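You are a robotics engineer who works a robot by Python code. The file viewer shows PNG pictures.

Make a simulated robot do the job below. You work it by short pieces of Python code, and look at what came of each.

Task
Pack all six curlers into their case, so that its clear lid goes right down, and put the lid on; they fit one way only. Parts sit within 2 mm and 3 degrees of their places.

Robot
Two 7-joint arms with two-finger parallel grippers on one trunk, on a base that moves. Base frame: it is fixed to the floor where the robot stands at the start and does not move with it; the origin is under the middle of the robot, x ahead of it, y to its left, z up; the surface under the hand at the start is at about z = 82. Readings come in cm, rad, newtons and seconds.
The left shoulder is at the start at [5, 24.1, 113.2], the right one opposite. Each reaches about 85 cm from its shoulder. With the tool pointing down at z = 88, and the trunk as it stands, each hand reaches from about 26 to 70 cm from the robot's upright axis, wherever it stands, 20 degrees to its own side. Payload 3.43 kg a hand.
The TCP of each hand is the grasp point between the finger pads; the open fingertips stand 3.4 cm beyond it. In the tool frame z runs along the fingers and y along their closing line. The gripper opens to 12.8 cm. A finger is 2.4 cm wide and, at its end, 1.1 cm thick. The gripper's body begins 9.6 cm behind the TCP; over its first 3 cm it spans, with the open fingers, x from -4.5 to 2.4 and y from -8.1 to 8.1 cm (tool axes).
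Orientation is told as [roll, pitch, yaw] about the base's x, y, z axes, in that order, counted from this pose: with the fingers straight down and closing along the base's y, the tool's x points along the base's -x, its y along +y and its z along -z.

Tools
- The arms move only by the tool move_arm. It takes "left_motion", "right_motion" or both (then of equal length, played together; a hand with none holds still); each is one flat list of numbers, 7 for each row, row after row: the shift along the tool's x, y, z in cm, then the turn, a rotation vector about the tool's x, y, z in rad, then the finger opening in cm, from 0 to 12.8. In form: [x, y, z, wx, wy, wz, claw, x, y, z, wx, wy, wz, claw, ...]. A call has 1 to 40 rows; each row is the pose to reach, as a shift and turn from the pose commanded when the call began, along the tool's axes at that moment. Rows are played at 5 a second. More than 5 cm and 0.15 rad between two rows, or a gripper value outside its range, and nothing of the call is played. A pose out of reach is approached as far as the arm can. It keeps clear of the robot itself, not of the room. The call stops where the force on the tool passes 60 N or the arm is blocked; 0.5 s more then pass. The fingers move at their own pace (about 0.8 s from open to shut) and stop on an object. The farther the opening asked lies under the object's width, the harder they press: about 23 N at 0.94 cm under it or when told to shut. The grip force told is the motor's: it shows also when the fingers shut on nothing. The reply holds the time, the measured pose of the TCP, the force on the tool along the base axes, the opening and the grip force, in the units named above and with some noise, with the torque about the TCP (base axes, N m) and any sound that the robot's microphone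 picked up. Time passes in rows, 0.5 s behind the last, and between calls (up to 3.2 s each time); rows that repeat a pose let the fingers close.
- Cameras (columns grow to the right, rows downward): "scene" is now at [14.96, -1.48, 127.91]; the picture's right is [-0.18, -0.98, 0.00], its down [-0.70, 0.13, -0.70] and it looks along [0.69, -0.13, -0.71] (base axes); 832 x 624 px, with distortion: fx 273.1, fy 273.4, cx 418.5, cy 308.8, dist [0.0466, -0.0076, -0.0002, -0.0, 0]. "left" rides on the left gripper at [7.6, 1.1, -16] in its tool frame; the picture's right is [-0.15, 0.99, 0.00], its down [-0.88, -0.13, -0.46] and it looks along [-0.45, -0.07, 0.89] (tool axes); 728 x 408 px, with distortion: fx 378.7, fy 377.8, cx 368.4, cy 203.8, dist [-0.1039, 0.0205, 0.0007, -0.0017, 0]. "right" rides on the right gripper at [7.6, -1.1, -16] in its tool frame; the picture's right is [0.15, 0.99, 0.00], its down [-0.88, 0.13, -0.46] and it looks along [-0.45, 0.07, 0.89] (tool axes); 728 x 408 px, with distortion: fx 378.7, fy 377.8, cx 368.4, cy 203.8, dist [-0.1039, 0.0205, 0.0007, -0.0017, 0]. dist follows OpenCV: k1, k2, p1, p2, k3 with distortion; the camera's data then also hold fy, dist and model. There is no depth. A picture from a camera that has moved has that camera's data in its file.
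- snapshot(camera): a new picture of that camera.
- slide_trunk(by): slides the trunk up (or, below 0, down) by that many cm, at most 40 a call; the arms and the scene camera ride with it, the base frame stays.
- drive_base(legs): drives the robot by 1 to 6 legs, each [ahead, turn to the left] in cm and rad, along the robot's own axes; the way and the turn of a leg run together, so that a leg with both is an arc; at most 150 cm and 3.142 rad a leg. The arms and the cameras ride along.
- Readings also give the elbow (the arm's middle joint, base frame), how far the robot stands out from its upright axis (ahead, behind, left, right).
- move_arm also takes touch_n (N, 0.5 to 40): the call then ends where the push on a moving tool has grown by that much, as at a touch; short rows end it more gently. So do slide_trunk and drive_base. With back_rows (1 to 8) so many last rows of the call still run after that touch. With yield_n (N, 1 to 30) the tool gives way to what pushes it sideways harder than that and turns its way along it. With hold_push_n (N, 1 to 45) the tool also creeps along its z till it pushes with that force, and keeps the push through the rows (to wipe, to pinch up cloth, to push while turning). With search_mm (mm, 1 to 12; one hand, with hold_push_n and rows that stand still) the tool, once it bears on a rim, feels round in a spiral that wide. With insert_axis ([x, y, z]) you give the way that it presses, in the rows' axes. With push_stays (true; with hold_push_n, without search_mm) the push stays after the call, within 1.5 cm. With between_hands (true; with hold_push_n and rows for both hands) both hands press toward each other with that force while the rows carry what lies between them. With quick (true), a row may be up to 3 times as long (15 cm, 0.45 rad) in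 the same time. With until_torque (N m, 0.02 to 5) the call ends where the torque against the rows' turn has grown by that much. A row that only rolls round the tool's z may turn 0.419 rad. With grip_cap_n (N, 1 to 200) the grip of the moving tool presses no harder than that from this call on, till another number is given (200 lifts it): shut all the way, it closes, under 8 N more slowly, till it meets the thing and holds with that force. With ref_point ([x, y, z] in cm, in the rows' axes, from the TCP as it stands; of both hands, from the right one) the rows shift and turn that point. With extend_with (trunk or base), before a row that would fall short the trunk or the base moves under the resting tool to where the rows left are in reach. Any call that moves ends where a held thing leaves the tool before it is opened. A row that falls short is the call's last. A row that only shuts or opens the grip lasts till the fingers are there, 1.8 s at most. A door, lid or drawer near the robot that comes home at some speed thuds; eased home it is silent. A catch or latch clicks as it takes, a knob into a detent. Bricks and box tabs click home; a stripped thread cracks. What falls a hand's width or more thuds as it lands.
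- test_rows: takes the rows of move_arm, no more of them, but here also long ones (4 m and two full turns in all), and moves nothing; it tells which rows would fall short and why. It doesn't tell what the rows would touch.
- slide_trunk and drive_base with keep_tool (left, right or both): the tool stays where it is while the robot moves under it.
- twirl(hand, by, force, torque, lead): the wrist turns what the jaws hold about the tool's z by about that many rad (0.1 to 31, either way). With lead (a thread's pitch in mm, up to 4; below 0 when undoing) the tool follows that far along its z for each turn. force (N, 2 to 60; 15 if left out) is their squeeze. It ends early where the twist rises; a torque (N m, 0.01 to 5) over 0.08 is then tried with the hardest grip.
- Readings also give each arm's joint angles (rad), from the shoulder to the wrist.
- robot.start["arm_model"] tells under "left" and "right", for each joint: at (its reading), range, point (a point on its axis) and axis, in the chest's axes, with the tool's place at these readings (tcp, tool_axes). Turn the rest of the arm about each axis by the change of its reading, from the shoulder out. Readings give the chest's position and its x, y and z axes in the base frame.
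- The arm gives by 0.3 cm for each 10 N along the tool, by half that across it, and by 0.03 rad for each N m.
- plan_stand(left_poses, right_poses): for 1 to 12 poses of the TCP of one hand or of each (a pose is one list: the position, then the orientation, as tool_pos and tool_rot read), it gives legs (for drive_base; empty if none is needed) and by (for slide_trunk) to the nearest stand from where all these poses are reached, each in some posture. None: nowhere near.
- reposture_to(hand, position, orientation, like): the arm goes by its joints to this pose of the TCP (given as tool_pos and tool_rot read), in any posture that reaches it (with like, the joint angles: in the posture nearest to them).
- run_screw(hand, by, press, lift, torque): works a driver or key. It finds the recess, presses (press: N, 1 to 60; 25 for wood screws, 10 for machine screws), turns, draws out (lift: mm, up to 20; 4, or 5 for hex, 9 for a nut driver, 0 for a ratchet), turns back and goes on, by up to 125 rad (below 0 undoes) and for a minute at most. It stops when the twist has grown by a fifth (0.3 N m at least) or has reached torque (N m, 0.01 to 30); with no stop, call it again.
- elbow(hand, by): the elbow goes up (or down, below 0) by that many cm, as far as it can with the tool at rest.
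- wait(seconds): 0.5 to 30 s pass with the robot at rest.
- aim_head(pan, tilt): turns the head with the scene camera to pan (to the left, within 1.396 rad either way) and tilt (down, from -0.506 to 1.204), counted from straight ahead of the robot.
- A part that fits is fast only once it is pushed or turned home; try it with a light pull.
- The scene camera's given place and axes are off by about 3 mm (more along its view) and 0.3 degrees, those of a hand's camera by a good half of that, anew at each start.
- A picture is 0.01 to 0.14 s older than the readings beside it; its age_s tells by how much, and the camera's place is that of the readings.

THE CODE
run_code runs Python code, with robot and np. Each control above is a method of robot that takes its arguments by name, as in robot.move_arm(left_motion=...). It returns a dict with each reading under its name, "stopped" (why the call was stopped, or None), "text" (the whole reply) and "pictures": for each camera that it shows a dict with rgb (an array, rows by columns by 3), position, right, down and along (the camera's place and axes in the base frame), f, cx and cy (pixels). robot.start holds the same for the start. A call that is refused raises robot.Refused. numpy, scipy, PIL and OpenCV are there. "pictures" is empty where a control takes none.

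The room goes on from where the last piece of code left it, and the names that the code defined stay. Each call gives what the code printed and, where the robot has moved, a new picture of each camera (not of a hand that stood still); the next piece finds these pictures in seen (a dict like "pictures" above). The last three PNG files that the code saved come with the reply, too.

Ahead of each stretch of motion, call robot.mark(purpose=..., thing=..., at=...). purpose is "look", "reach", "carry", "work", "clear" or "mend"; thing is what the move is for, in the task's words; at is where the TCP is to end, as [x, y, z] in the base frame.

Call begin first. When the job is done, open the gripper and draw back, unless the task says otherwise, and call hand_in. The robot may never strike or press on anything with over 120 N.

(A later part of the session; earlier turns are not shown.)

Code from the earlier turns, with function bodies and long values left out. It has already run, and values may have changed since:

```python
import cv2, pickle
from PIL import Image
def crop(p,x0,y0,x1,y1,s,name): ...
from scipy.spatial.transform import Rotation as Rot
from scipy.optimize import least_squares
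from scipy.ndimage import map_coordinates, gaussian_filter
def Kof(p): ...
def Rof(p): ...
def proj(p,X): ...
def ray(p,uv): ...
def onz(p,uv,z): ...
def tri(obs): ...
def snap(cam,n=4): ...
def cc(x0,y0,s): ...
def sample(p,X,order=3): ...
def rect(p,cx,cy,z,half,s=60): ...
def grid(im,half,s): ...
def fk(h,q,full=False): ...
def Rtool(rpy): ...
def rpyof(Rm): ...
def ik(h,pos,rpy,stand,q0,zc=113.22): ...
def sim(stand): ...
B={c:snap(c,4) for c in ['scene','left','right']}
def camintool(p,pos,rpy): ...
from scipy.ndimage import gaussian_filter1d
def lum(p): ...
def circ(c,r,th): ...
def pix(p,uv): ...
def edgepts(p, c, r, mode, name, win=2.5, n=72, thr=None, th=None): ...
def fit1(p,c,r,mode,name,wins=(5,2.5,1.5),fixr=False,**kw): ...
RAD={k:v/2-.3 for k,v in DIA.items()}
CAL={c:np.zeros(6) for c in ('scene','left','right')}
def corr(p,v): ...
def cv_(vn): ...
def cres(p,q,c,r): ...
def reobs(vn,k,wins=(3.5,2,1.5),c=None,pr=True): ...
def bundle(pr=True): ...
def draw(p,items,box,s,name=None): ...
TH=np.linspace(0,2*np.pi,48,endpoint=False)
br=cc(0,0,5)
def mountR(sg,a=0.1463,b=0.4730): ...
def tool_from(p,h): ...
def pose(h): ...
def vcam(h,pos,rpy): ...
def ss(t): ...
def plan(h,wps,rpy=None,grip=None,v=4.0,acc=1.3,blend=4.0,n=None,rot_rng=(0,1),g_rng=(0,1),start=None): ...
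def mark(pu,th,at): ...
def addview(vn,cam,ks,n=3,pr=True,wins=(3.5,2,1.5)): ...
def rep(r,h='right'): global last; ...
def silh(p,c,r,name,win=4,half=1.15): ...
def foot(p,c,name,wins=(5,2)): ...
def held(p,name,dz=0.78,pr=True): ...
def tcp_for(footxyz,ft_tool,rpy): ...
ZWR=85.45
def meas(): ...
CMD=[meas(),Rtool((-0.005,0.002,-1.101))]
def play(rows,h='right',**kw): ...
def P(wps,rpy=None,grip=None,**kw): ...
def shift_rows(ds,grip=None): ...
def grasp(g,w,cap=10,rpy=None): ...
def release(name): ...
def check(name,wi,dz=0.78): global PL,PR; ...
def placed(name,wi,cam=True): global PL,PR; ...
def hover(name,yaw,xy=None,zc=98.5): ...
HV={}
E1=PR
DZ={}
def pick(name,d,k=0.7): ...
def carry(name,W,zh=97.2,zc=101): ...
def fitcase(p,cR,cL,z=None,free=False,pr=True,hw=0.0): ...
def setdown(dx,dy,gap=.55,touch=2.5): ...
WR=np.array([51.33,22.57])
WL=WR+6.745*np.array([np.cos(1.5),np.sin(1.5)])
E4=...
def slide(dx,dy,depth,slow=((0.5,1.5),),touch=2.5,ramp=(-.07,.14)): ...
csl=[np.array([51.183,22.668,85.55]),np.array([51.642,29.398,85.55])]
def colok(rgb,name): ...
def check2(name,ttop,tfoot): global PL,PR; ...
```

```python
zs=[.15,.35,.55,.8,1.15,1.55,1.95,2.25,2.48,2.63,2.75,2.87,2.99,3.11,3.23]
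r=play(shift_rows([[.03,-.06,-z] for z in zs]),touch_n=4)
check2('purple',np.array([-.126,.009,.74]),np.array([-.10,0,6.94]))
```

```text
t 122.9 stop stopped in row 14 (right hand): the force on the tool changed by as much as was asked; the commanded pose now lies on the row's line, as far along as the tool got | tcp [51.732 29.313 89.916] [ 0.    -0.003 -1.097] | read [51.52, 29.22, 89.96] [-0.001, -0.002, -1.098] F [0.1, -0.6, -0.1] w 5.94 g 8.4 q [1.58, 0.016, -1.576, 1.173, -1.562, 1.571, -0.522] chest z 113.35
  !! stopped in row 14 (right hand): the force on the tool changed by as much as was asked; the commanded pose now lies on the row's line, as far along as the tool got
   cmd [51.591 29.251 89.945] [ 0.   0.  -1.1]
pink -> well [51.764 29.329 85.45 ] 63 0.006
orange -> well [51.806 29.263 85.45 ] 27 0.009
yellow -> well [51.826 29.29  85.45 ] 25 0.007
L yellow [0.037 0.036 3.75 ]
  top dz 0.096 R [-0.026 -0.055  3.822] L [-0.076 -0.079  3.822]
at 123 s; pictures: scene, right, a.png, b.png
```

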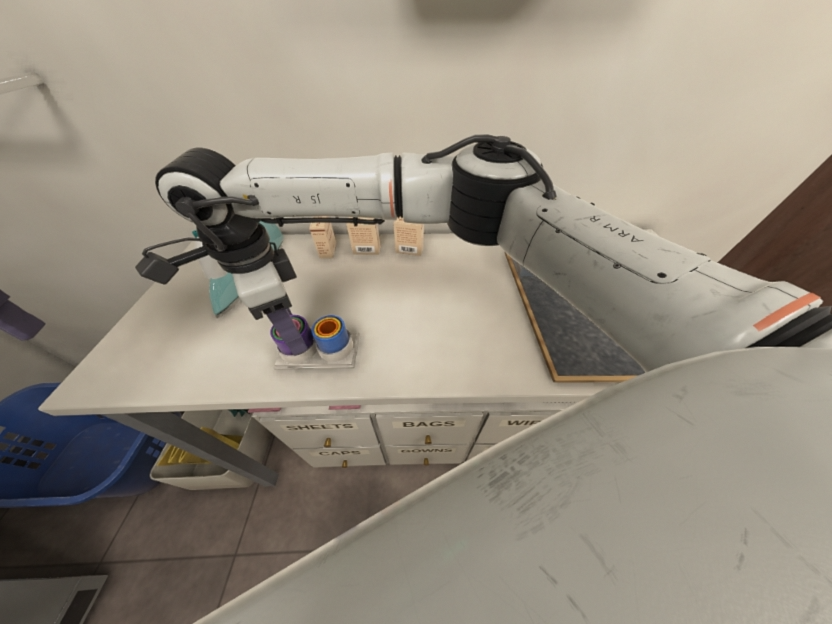

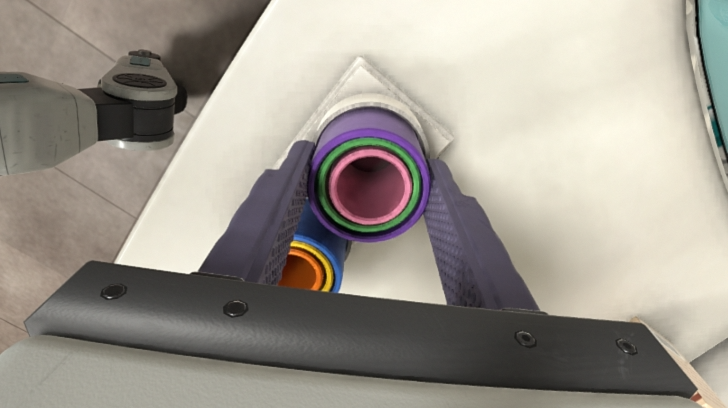

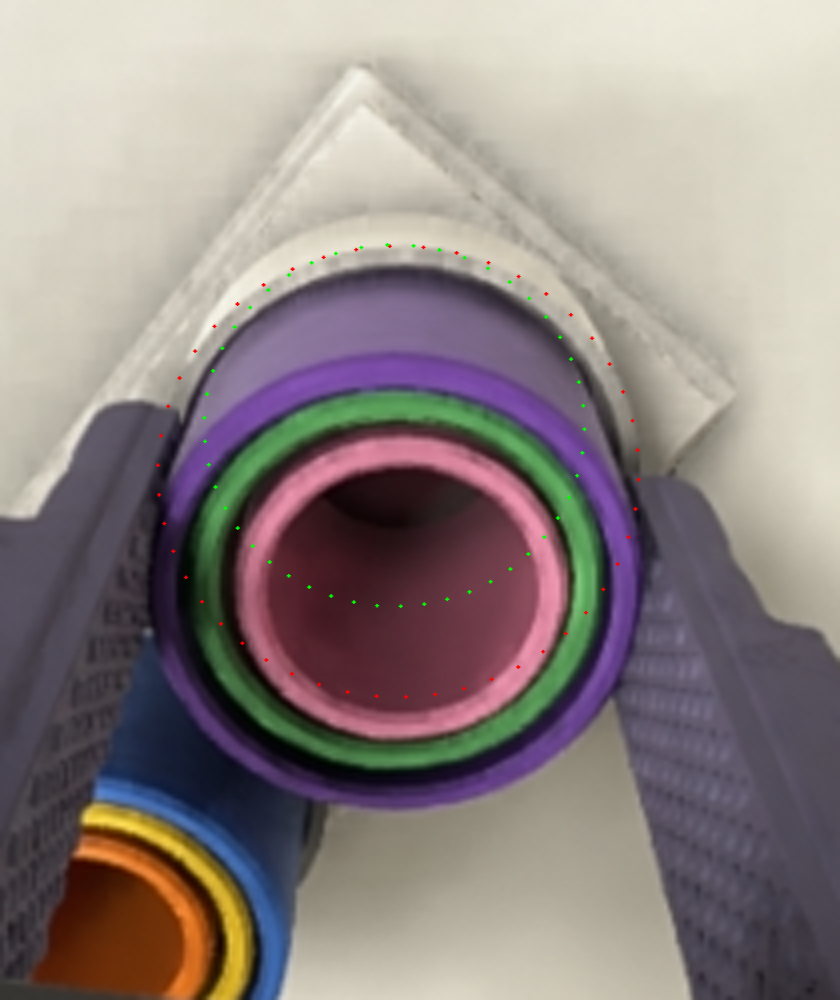

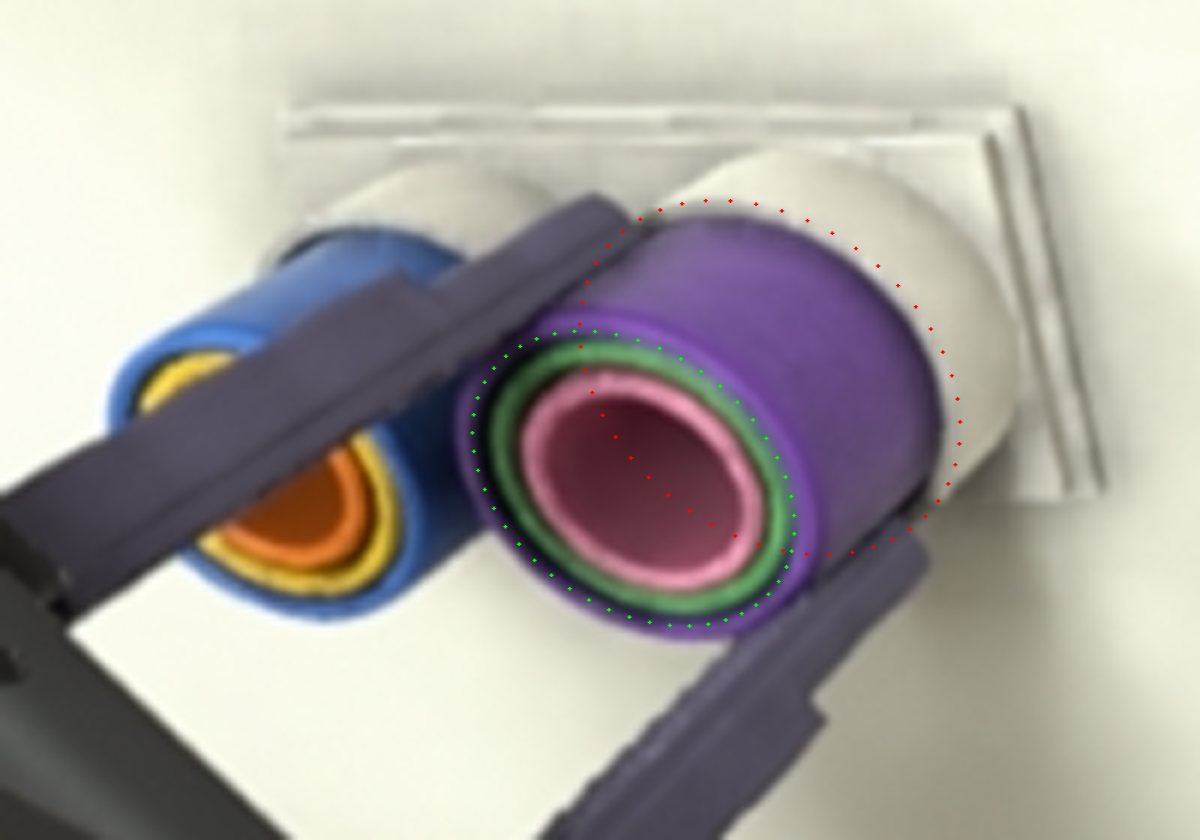

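```python
release('purple'); placed(['pink','green','purple'],1); E6=PR; L6=PL
crop(HV['green'],270,150,530,315,5,'a.png')
crop(HV['purple'],415,120,675,320,5,'b.png')
crop(HV['blue'],610,0,728,165,6,'c.png')
```

```text
t 124.9 stop None | tcp [51.629 29.289 94.973] [ 0.001 -0.004 -1.097] | read [51.62, 29.25, 94.95] [0.001, -0.002, -1.098] F [-0.4, -0.4, 0.9] w 7.43 g 0.0 q [1.658, 0.01, -1.527, 1.157, -1.51, 1.649, -0.529] chest z 113.36
   cmd [51.591 29.251 94.945] [ 0.   0.  -1.1]
pink L (array([ 0.366, -0.534,  3.75 ]), 67) R (array([ 0.207, -0.173,  3.75 ]), np.float64(1.649), 64)
green L (array([ 0.316, -0.554,  3.75 ]), 62) R (array([ 0.087, -0.174,  3.75 ]), np.float64(2.188), 70)
purple L (array([ 0.127, -0.176,  3.75 ]), 21) R (array([ 0.136, -0.285,  3.75 ]), np.float64(2.697), 61)
case in L [array([50.824, 23.23 , 85.55 ]), array([51.282, 29.96 , 85.55 ])]
at 125 s; pictures: scene, right, a.png, b.png, c.png
```

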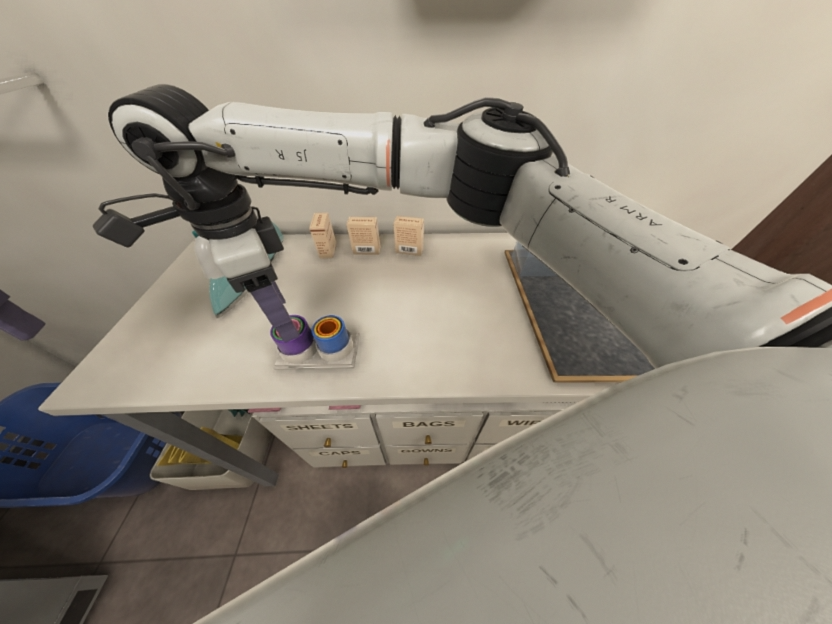

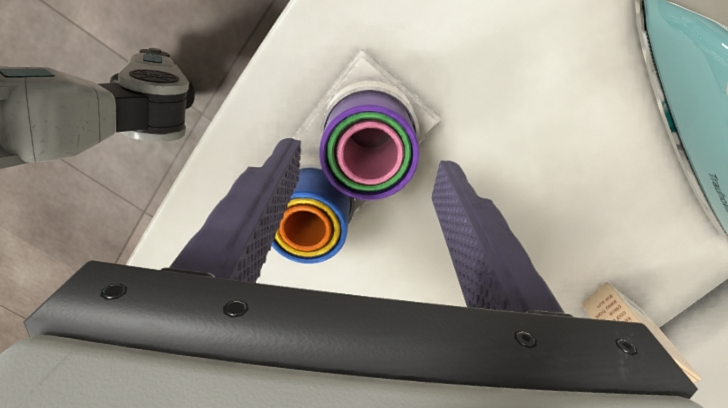

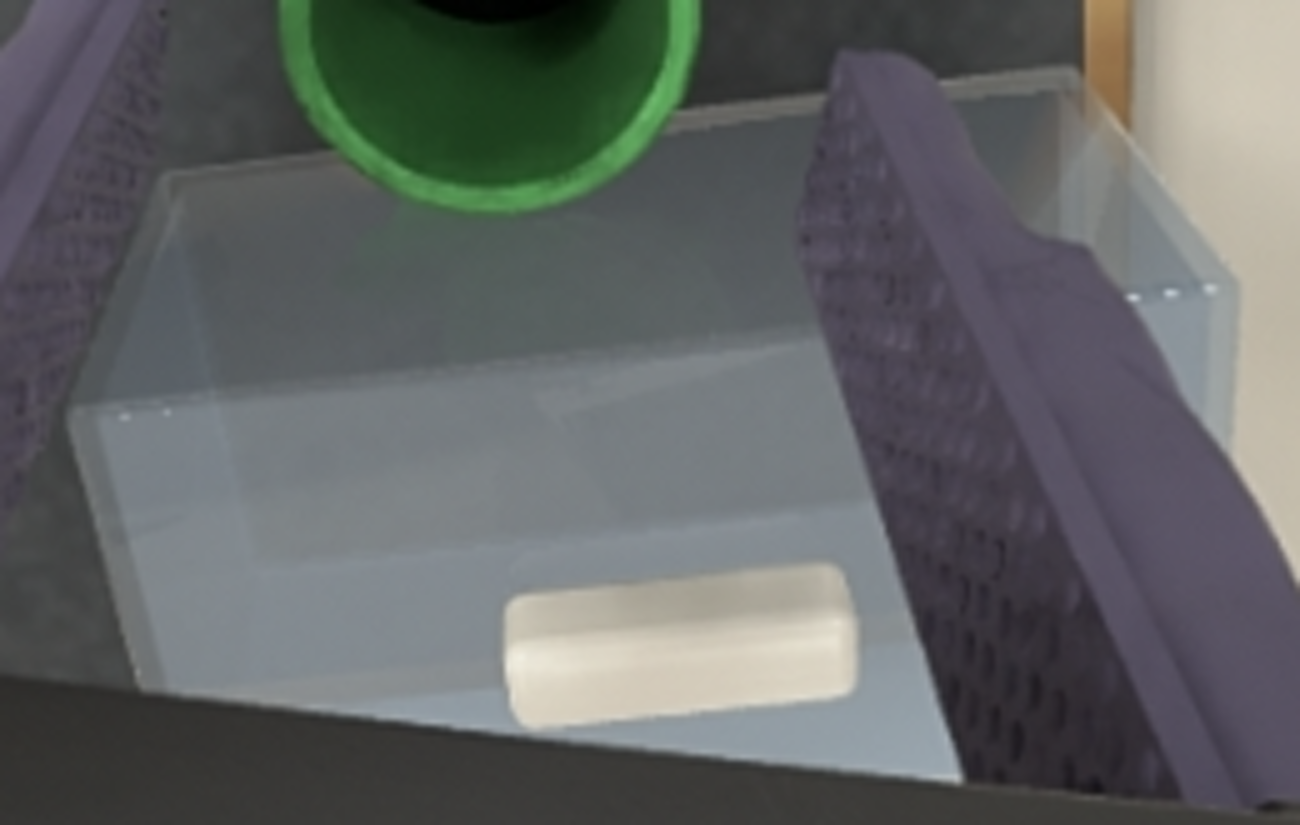

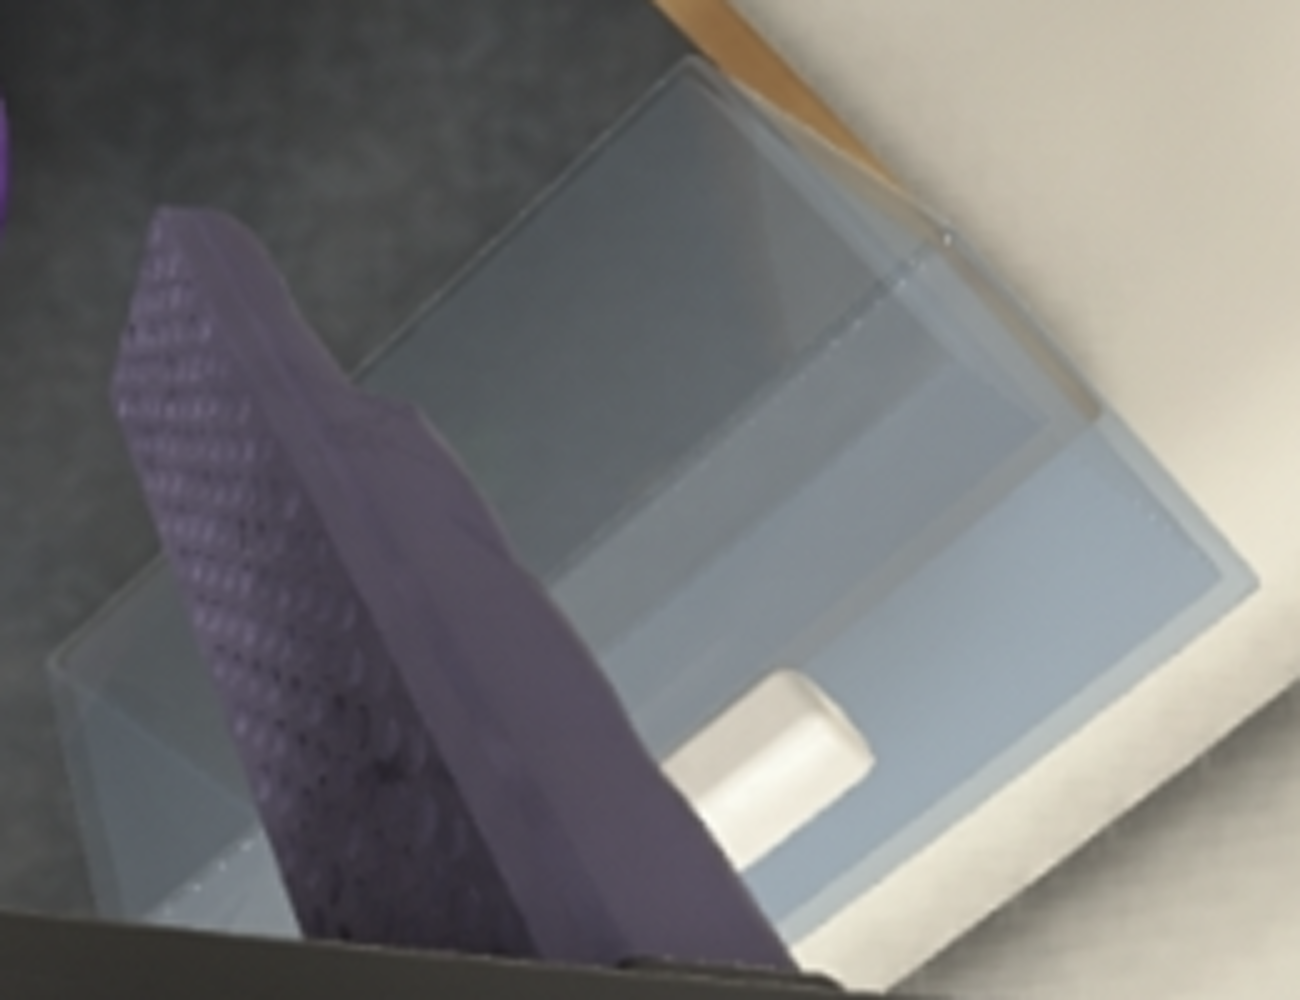

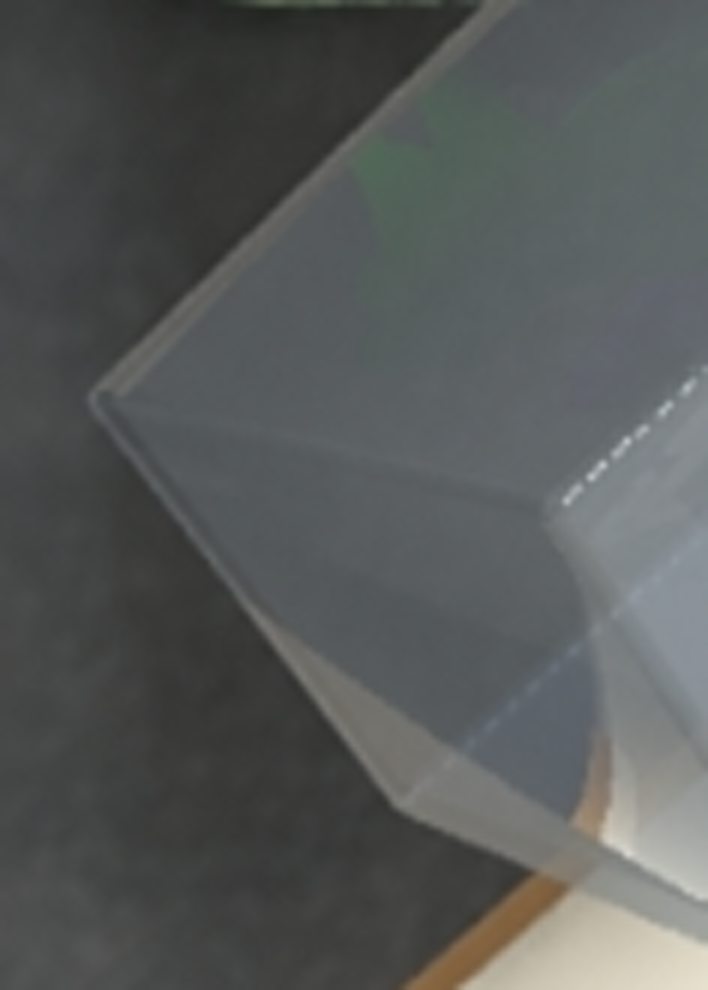

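```python
g_=cc(270,150,5); p_=cc(415,120,5); b_=cc(610,0,6)
ob=[(HV['green'],g_(162,175),(-1,-1,0)),(HV['green'],g_(1078,67),(-1,1,0)),(HV['green'],g_(68,413),(-1,-1,1)),(HV['green'],g_(1240,282),(-1,1,1)),
(HV['purple'],p_(692,55),(-1,1,0)),(HV['purple'],p_(955,230),(-1,1,1)),(HV['purple'],p_(1260,583),(1,1,1)),(HV['purple'],p_(44,662),(-1,-1,0)),
(HV['blue'],b_(87,398),(-1,-1,0)),(HV['blue'],b_(548,508),(-1,-1,1)),(HV['blue'],b_(397,808),(1,-1,0)),(B['right'],br(370,1160),(1,1,1))]
def boxpt(v,s):
    x,y,z,a,W,Ln,Hh=v; return np.array([x,y,z])+Rot.from_euler('z',a).apply([s[0]*W/2,s[1]*Ln/2,s[2]*Hh])
s=least_squares(lambda v:np.r_[np.ravel([proj(p,boxpt(v,k))[0]-u for p,u,k in ob]),(v[2]-82.83)*20],[72,-26.5,82.85,-.07,7.6,14.6,6.8])
LID=s.x; print(LID,s.fun.round(1))
ca=1.5-np.pi/2
def caseloc(X,cs):
    a=np.arctan2(*(cs[1]-cs[0])[1::-1])-np.pi/2
    o=(cs[0]+cs[1])/2+.125*np.array([-np.sin(a),np.cos(a),0])
    return Rot.from_euler('z',-a).apply(X-o)
pl=cv_('l2'); c2=fitcase(pl,[51.12,22.5],[51.58,29.24],pr=False)
cE=fitcase(E1,WR,WL,z=ZWR,pr=False); cE4=fitcase(E4,WR,WL,z=ZWR,pr=False)
def enh(p,box,s):
    x0,y0,x1,y1=box; g=cv2.resize(lum(p)[y0:y1,x0:x1],None,fx=s,fy=s,interpolation=cv2.INTER_CUBIC)
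    return np.clip((g-140)*2.3,0,255).astype(np.uint8)
Image.fromarray(enh(pl,(35,135,195,225),8)).save('a.png')
Image.fromarray(enh(E1,(285,0,515,200),6)).save('b.png')
Image.fromarray(enh(E4,(245,35,455,215),6)).save('c.png')
```

```text
[ 71.769 -26.651  82.836  -0.071   7.923  14.487   7.336] [-1.1  0.3 -1.7  0.3 -1.2  0.7 -2.   0.5  1.  -0.8  0.7 -0.6  1.7 -0.3  1.9 -0.3 -0.6 -1.1 -0.8 -1.   0.4 -0.7  0.1 -0.8  0.1]
at 125 s; pictures: a.png, b.png, c.png
```

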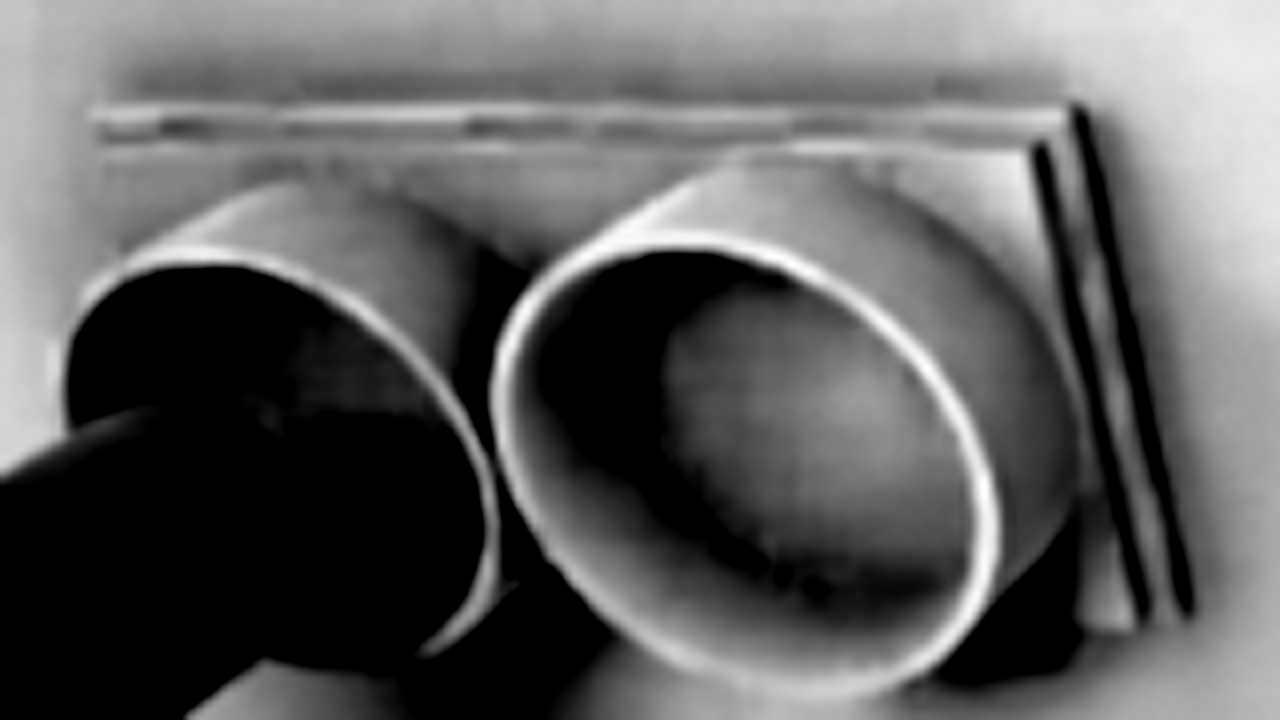

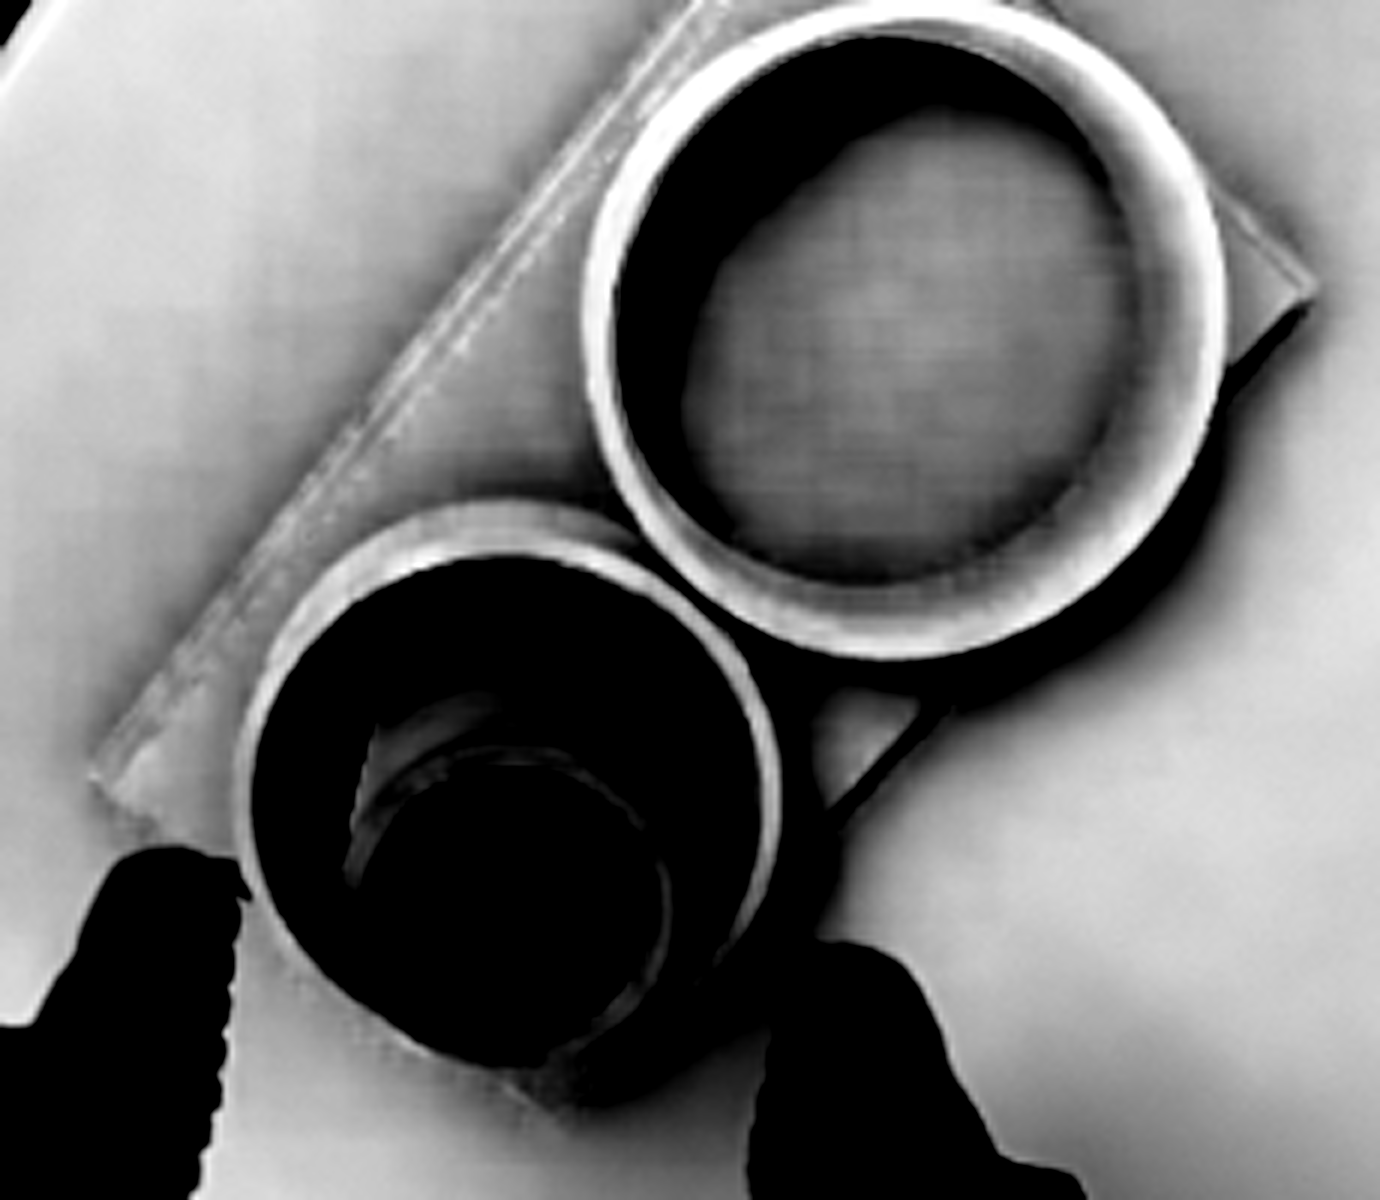

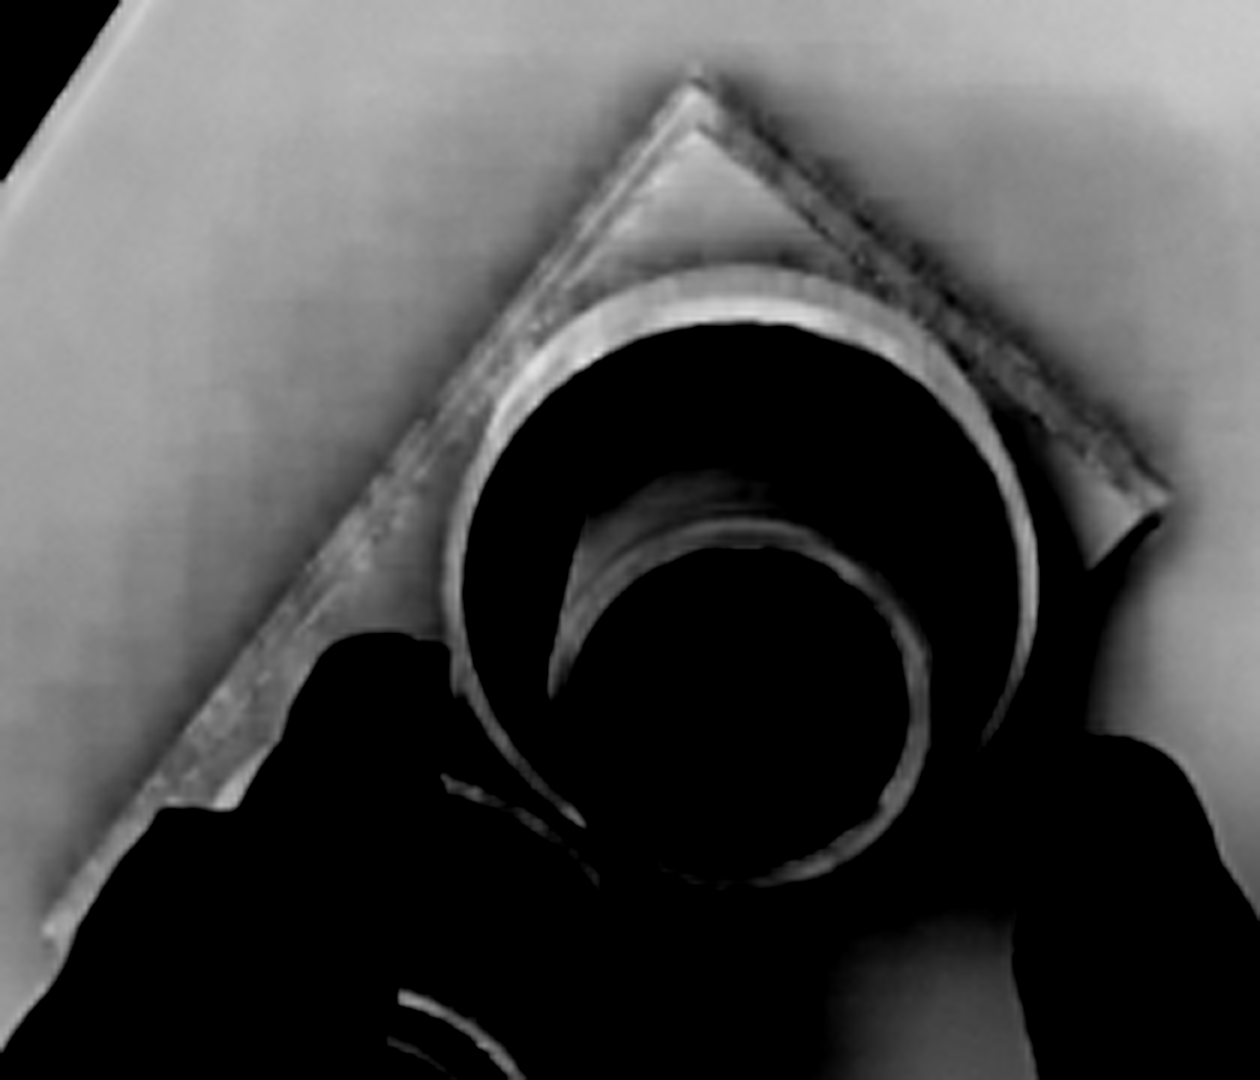

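```python
a_=cc(35,135,8); e1=cc(285,0,6); e4=cc(245,35,6)
def loc(p,cs,u,dz): return caseloc(onz(p,u,cs[0][2]+dz)[0],cs)
print('step top corners (dz -2.45)')
for p,cs,u in [(pl,c2,a_(1029,143)),(pl,c2,a_(1136,630)),(pl,c2,a_(100,148)),(E1,cE,e1(1305,291)),(E1,cE,e1(108,790)),(E1,cE,e1(570,1135)),(E4,cE4,e4(697,128)),(E4,cE4,e4(1145,508))]: print(loc(p,cs,u,-2.45))
for dz in (-2.85,-3.05):
    print('ledge corners',dz)
    for p,cs,u in [(pl,c2,a_(1068,106)),(pl,c2,a_(1178,622)),(pl,c2,a_(88,110)),(E1,cE,e1(1318,288)),(E1,cE,e1(88,776)),(E4,cE4,e4(695,82)),(E4,cE4,e4(1168,498)),(E4,cE4,e4(43,932))]: print(loc(p,cs,u,dz))
print('step foot',[loc(pl,c2,a_(1050,150),dz) for dz in (-2.85,-3.05)],'plate foot',[loc(pl,c2,a_(1088,110),dz) for dz in (-3.25,-3.45)])
for z in (91.0,91.3,91.6): print('handle',z,[Rot.from_euler('z',-LID[3]).apply(onz(p,u,z)[0]-LID[:3]) for p,u in [(HV['green'],g_(520,730)),(HV['green'],g_(858,692)),(HV['green'],g_(505,650)),(HV['green'],g_(858,612)),(HV['purple'],p_(877,762)),(B['right'],br(115,950))]])
```

```text
step top corners (dz -2.45)
[-3.7    6.829 -2.45 ]
[ 3.608  6.763 -2.45 ]
[-3.617 -6.731 -2.45 ]
[ 3.617  6.81  -2.45 ]
[-3.634 -7.042 -2.45 ]
[ 3.974 -7.031 -2.45 ]
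[-3.568  6.773 -2.45 ]
[ 3.573  6.817 -2.45 ]
ledge corners -2.85
[-4.077  7.252 -2.85 ]
[ 3.687  7.191 -2.85 ]
[-4.027 -7.089 -2.85 ]
[ 3.831  7.    -2.85 ]
[-3.925 -7.187 -2.85 ]
[-3.895  7.129 -2.85 ]
[ 3.829  7.065 -2.85 ]
[-3.935 -7.168 -2.85 ]
ledge corners -3.05
[-4.007  7.14  -3.05 ]
[ 3.797  7.078 -3.05 ]
[-3.957 -7.278 -3.05 ]
[ 3.892  7.032 -3.05 ]
[-3.919 -7.255 -3.05 ]
[-3.888  7.115 -3.05 ]
[ 3.89   7.051 -3.05 ]
[-3.929 -7.283 -3.05 ]
step foot [array([-3.459,  6.869, -2.85 ]), array([-3.386,  6.755, -3.05 ])] plate foot [array([-3.883,  7.296, -3.25 ]), array([-3.813,  7.185, -3.45 ])]
handle 91.0 [array([ 1.063, -2.11 ,  8.164]), array([1.021, 2.339, 8.164]), array([-0.282, -2.138,  8.164]), array([-0.287,  2.386,  8.164]), array([1.13 , 1.969, 8.164]), array([1.26 , 1.712, 8.164])]
handle 91.3 [array([ 0.807, -2.081,  8.464]), array([0.765, 2.299, 8.464]), array([-0.517, -2.108,  8.464]), array([-0.523,  2.345,  8.464]), array([0.807, 2.004, 8.464]), array([0.966, 1.909, 8.464])]
handle 91.6 [array([ 0.55 , -2.052,  8.764]), array([0.509, 2.259, 8.764]), array([-0.753, -2.079,  8.764]), array([-0.758,  2.304,  8.764]), array([0.483, 2.039, 8.764]), array([0.671, 2.105, 8.764])]
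at 125 s; pictures: none, as the robot has not moved
```

```python
YL=LID[3]-np.pi/2; c=np.array([LID[0]-.05,LID[1]+.05])
mark("reach","clear lid",[c[0],c[1],93.8])
s=CMD[0]; u=np.r_[c-s[:2],0]; u/=np.linalg.norm(u)
rows=P([[s[0]+6*u[0],s[1]+6*u[1],100.5],[c[0]-u[0],c[1]-u[1],100.5],[c[0],c[1],97]],(0,0,YL),3.4,blend=[(6,8),(8,3.2)],rot_rng=(0.02,.95))
tr=robot.test_rows(right_motion=rows.ravel().tolist())['text']; print(tr); assert tr.startswith('every row')
play(rows)
HL=snap('right',4)
def boxedges(v,n=12):
    E=[]
    for z in (0,1):
        for a,b in (((-1,-1),(-1,1)),((-1,1),(1,1)),((1,1),(1,-1)),((1,-1),(-1,-1))):
            E.append((np.linspace(boxpt(v,(*a,z)),boxpt(v,(*b,z)),n),(255,0,0) if z else (0,255,0)))
    return E
draw(HL,boxedges(LID),(240,20,500,310),4,'a.png'); crop(HL,240,20,500,310,4,'b.png')
```

```text
every row is in reach
t 129.2 stop None | tcp [ 71.831 -26.469  96.866] [ 0.002 -0.001 -1.638] | read [71.87, -26.41, 97.0] [-0.001, 0.0, -1.639] F [0.0, 0.5, 1.1] w 3.42 g 0.0 q [1.679, 1.143, -1.482, 1.082, -1.618, 1.758, -1.199] chest z 113.38
   cmd [ 71.719 -26.601  97.   ] [ 0.     0.    -1.641]
at 129 s; pictures: scene, right, a.png, b.png
```

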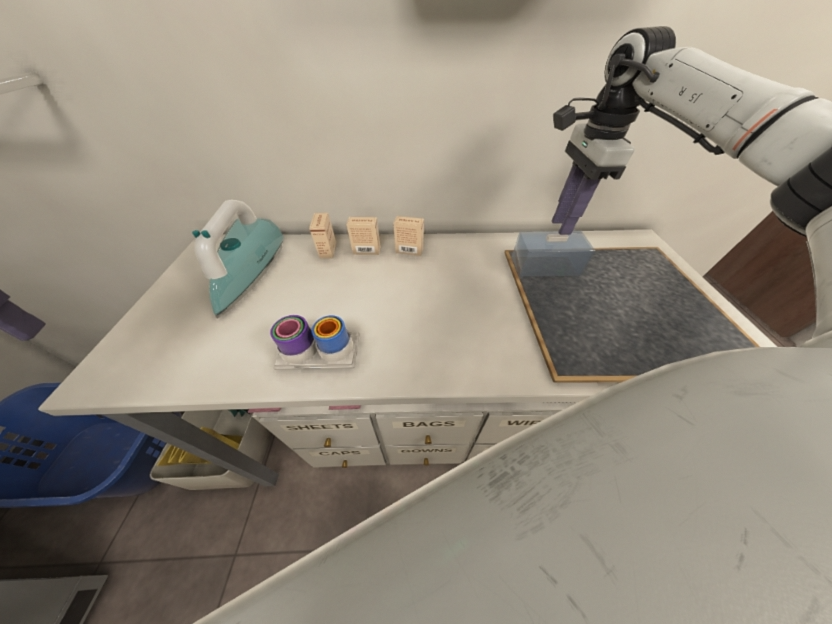

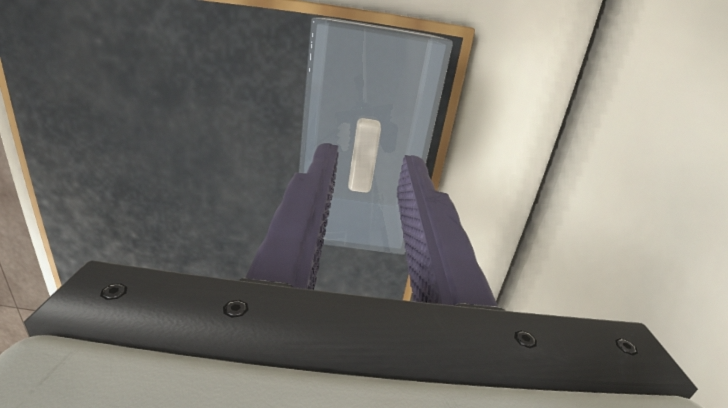

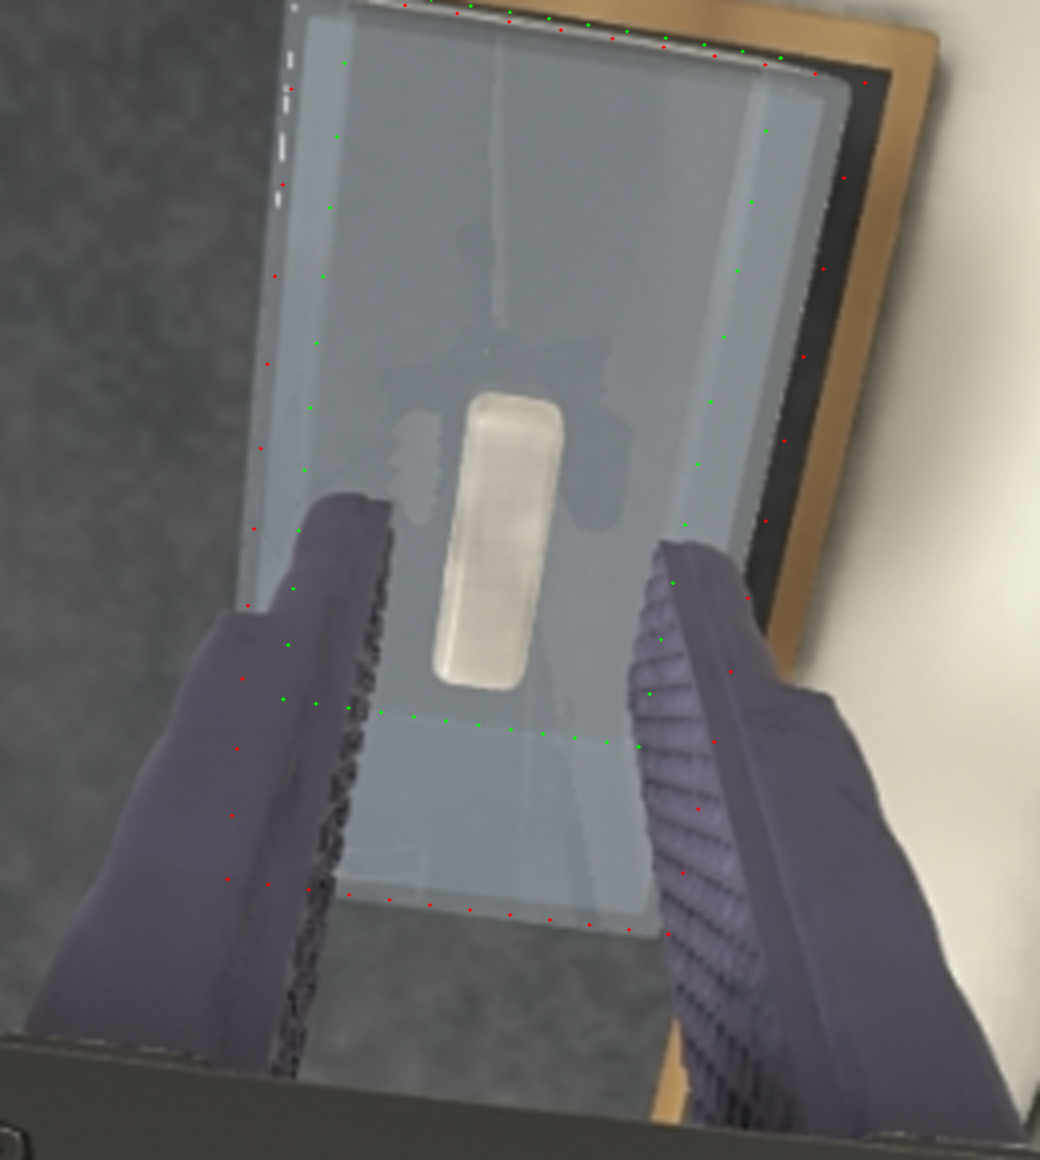

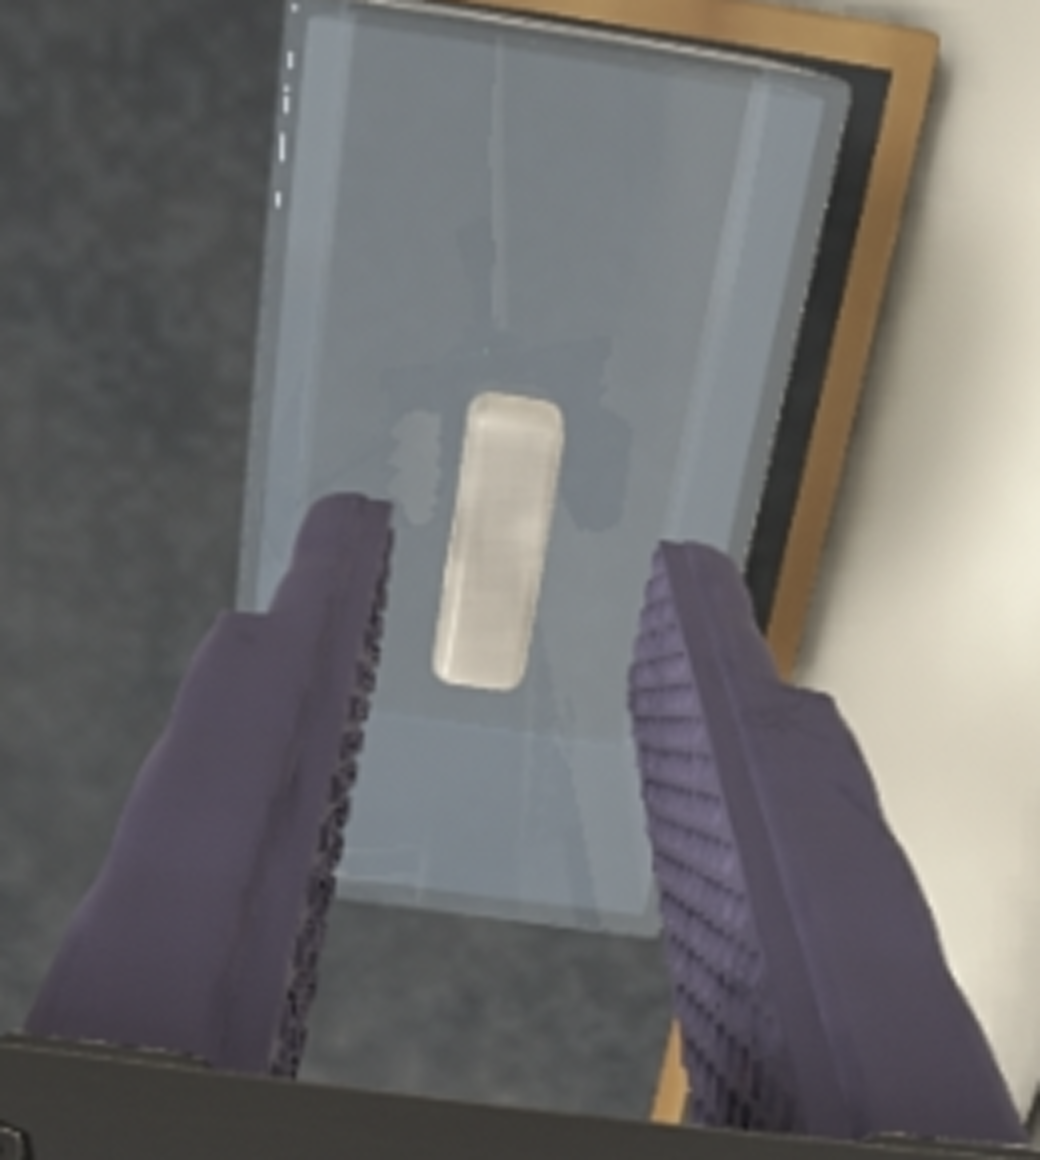

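```python
def lineedge(p,A_,B_,win,n=25,thr=3,sign=0,out=None):
    X=np.linspace(A_,B_,n); u=proj(p,X); t=proj(p,X+.01*(B_-A_))-u; t/=np.linalg.norm(t,axis=1,keepdims=True); nr=np.c_[t[:,1],-t[:,0]]
    if out is not None: nr*=np.sign((nr*(proj(p,X+.1*out)-u)).sum(1))[:,None]
    s=np.arange(-win-2,win+2.01,.1); Pp=u[:,None]+s[None,:,None]*nr[:,None]
    G=gaussian_filter1d(map_coordinates(lum(p),[Pp[...,1],Pp[...,0]],order=3,mode='nearest'),5,axis=1,order=1,mode='nearest')*10
    G=abs(G) if sign==0 else G*sign; G=np.where(abs(s)<=win,G,-1e9); k=G.argmax(1); q=u+s[k][:,None]*nr
    Hh,W=lum(p).shape
    return q[(abs(s[k])<win-.15)&(G.max(1)>thr)&(q[:,0]>2)&(q[:,1]>2)&(q[:,0]<W-3)&(q[:,1]<Hh-3)]
def lidtop(p,v,sign,wins=(6,2.5),far=(-.25,.85),near=False):
    v=np.array(v,float)
    for win in wins:
        Rz=Rot.from_euler('z',v[3]); E=[]
        segs=[((-1,.1,1),(-1,.9,1),0,-1),((1,.1,1),(1,.9,1),0,1),((far[0],-1,1),(far[1],-1,1),1,-1)]+([((-.9,1,1),(.9,1,1),1,1)] if near else [])
        for a,b,ax,sg in segs:
            q=lineedge(p,boxpt(v,a),boxpt(v,b),win,sign=sign,out=Rz.apply(np.eye(3)[ax]*sg))
            if len(q): E.append((ax,sg,onz(p,q,v[2]+v[6])))
        def f(w):
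            Ri=Rot.from_euler('z',-w[2])
            return np.concatenate([Ri.apply(X-[w[0],w[1],0])[:,ax]-sg*(w[3] if ax==0 else v[5])/2 for ax,sg,X in E]+[1e-3*(w[:2]-v[:2])])
        s=least_squares(f,[v[0],v[1],v[3],v[4]],loss='cauchy',f_scale=.02); v[[0,1,3,4]]=s.x
    print('lid',v,[len(e[2]) for e in E],np.median(abs(s.fun)).round(3))
    return v
v=lidtop(HL,LID,-1); t,Rt=tool_from(HL,'right'); print(v[:2]-t[:2], v[3]-np.pi/2-rpyof(Rt)[2])
h_=cc(240,20,4)
print('near top corner',onz(HL,h_(853,82),90.17)-v[:3],'far',onz(HL,h_(660,938),90.17)-v[:3])
print('handle',onz(HL,[h_(517,395)],90.17)-v[:3],onz(HL,[h_(515,415),h_(478,688),h_(450,545),h_(545,555)],91.5)-v[:3])
```

```text
lid [ 71.592 -26.747  82.836  -0.072   7.958  14.487   7.336] [25, 25, 25] 0.008
[-0.239 -0.278] -0.0039804282287609905
near top corner [[4.475 7.031 7.334]] far [[ 3.487 -7.511  7.334]]
handle [[0.134 2.152 7.334]] [[ 0.098  2.198  8.664]
 [-0.136 -2.156  8.664]
 [-0.708  0.157  8.664]
 [ 0.709  0.11   8.664]]
at 129 s; pictures: none, as the robot has not moved
```

```python
g=CMD[0]+[-.2,-.2,0]; g[2]=CMD[0][2]+93.9-meas()[2]
mark("reach","clear lid",g)
r=play(P([g],(0,0,YL-.003),v=.48,acc=.3),touch_n=3)
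r=play(shift_rows([[0,0,0.15 if r['stopped'] else 0]]*2,0.3),grip_cap_n=18)
HL2=snap('right',4); t,Rt=tool_from(HL2,'right')
v0=v.copy(); v0[5]=14.55
v2=lidtop(HL2,v0,-1,far=(.5,.9)); print(v2[:2]-t[:2], v2[3]-np.pi/2-rpyof(Rt)[2])
draw(HL2,boxedges(v2),(250,0,500,310),4,'a.png');
```

```text
t 131.1 stop None | tcp [ 71.65  -26.693  93.897] [-0.001  0.    -1.64 ] | read [71.5, -26.83, 93.94] [0.001, -0.002, -1.639] F [-0.5, 0.2, 0.7] w 3.42 g 0.1 q [1.614, 1.168, -1.491, 1.114, -1.607, 1.688, -1.19] chest z 113.38
   cmd [ 71.519 -26.801  93.945] [ 0.     0.    -1.644]
t 132.5 stop None | tcp [ 71.614 -26.674  93.868] [ 0.001  0.    -1.64 ] | read [71.45, -26.83, 93.93] [0.001, -0.002, -1.639] F [0.2, 0.7, -0.8] w 1.38 g 14.7 q [1.614, 1.169, -1.489, 1.119, -1.609, 1.688, -1.189] chest z 113.38
   cmd [ 71.519 -26.801  93.945] [ 0.     0.    -1.644]
lid [ 71.627 -26.837  82.836  -0.072   7.962  14.55    7.336] [25, 25, 15] 0.006
[ 0.014 -0.162] -0.0024435249606473697
at 133 s; pictures: scene, right, a.png
```

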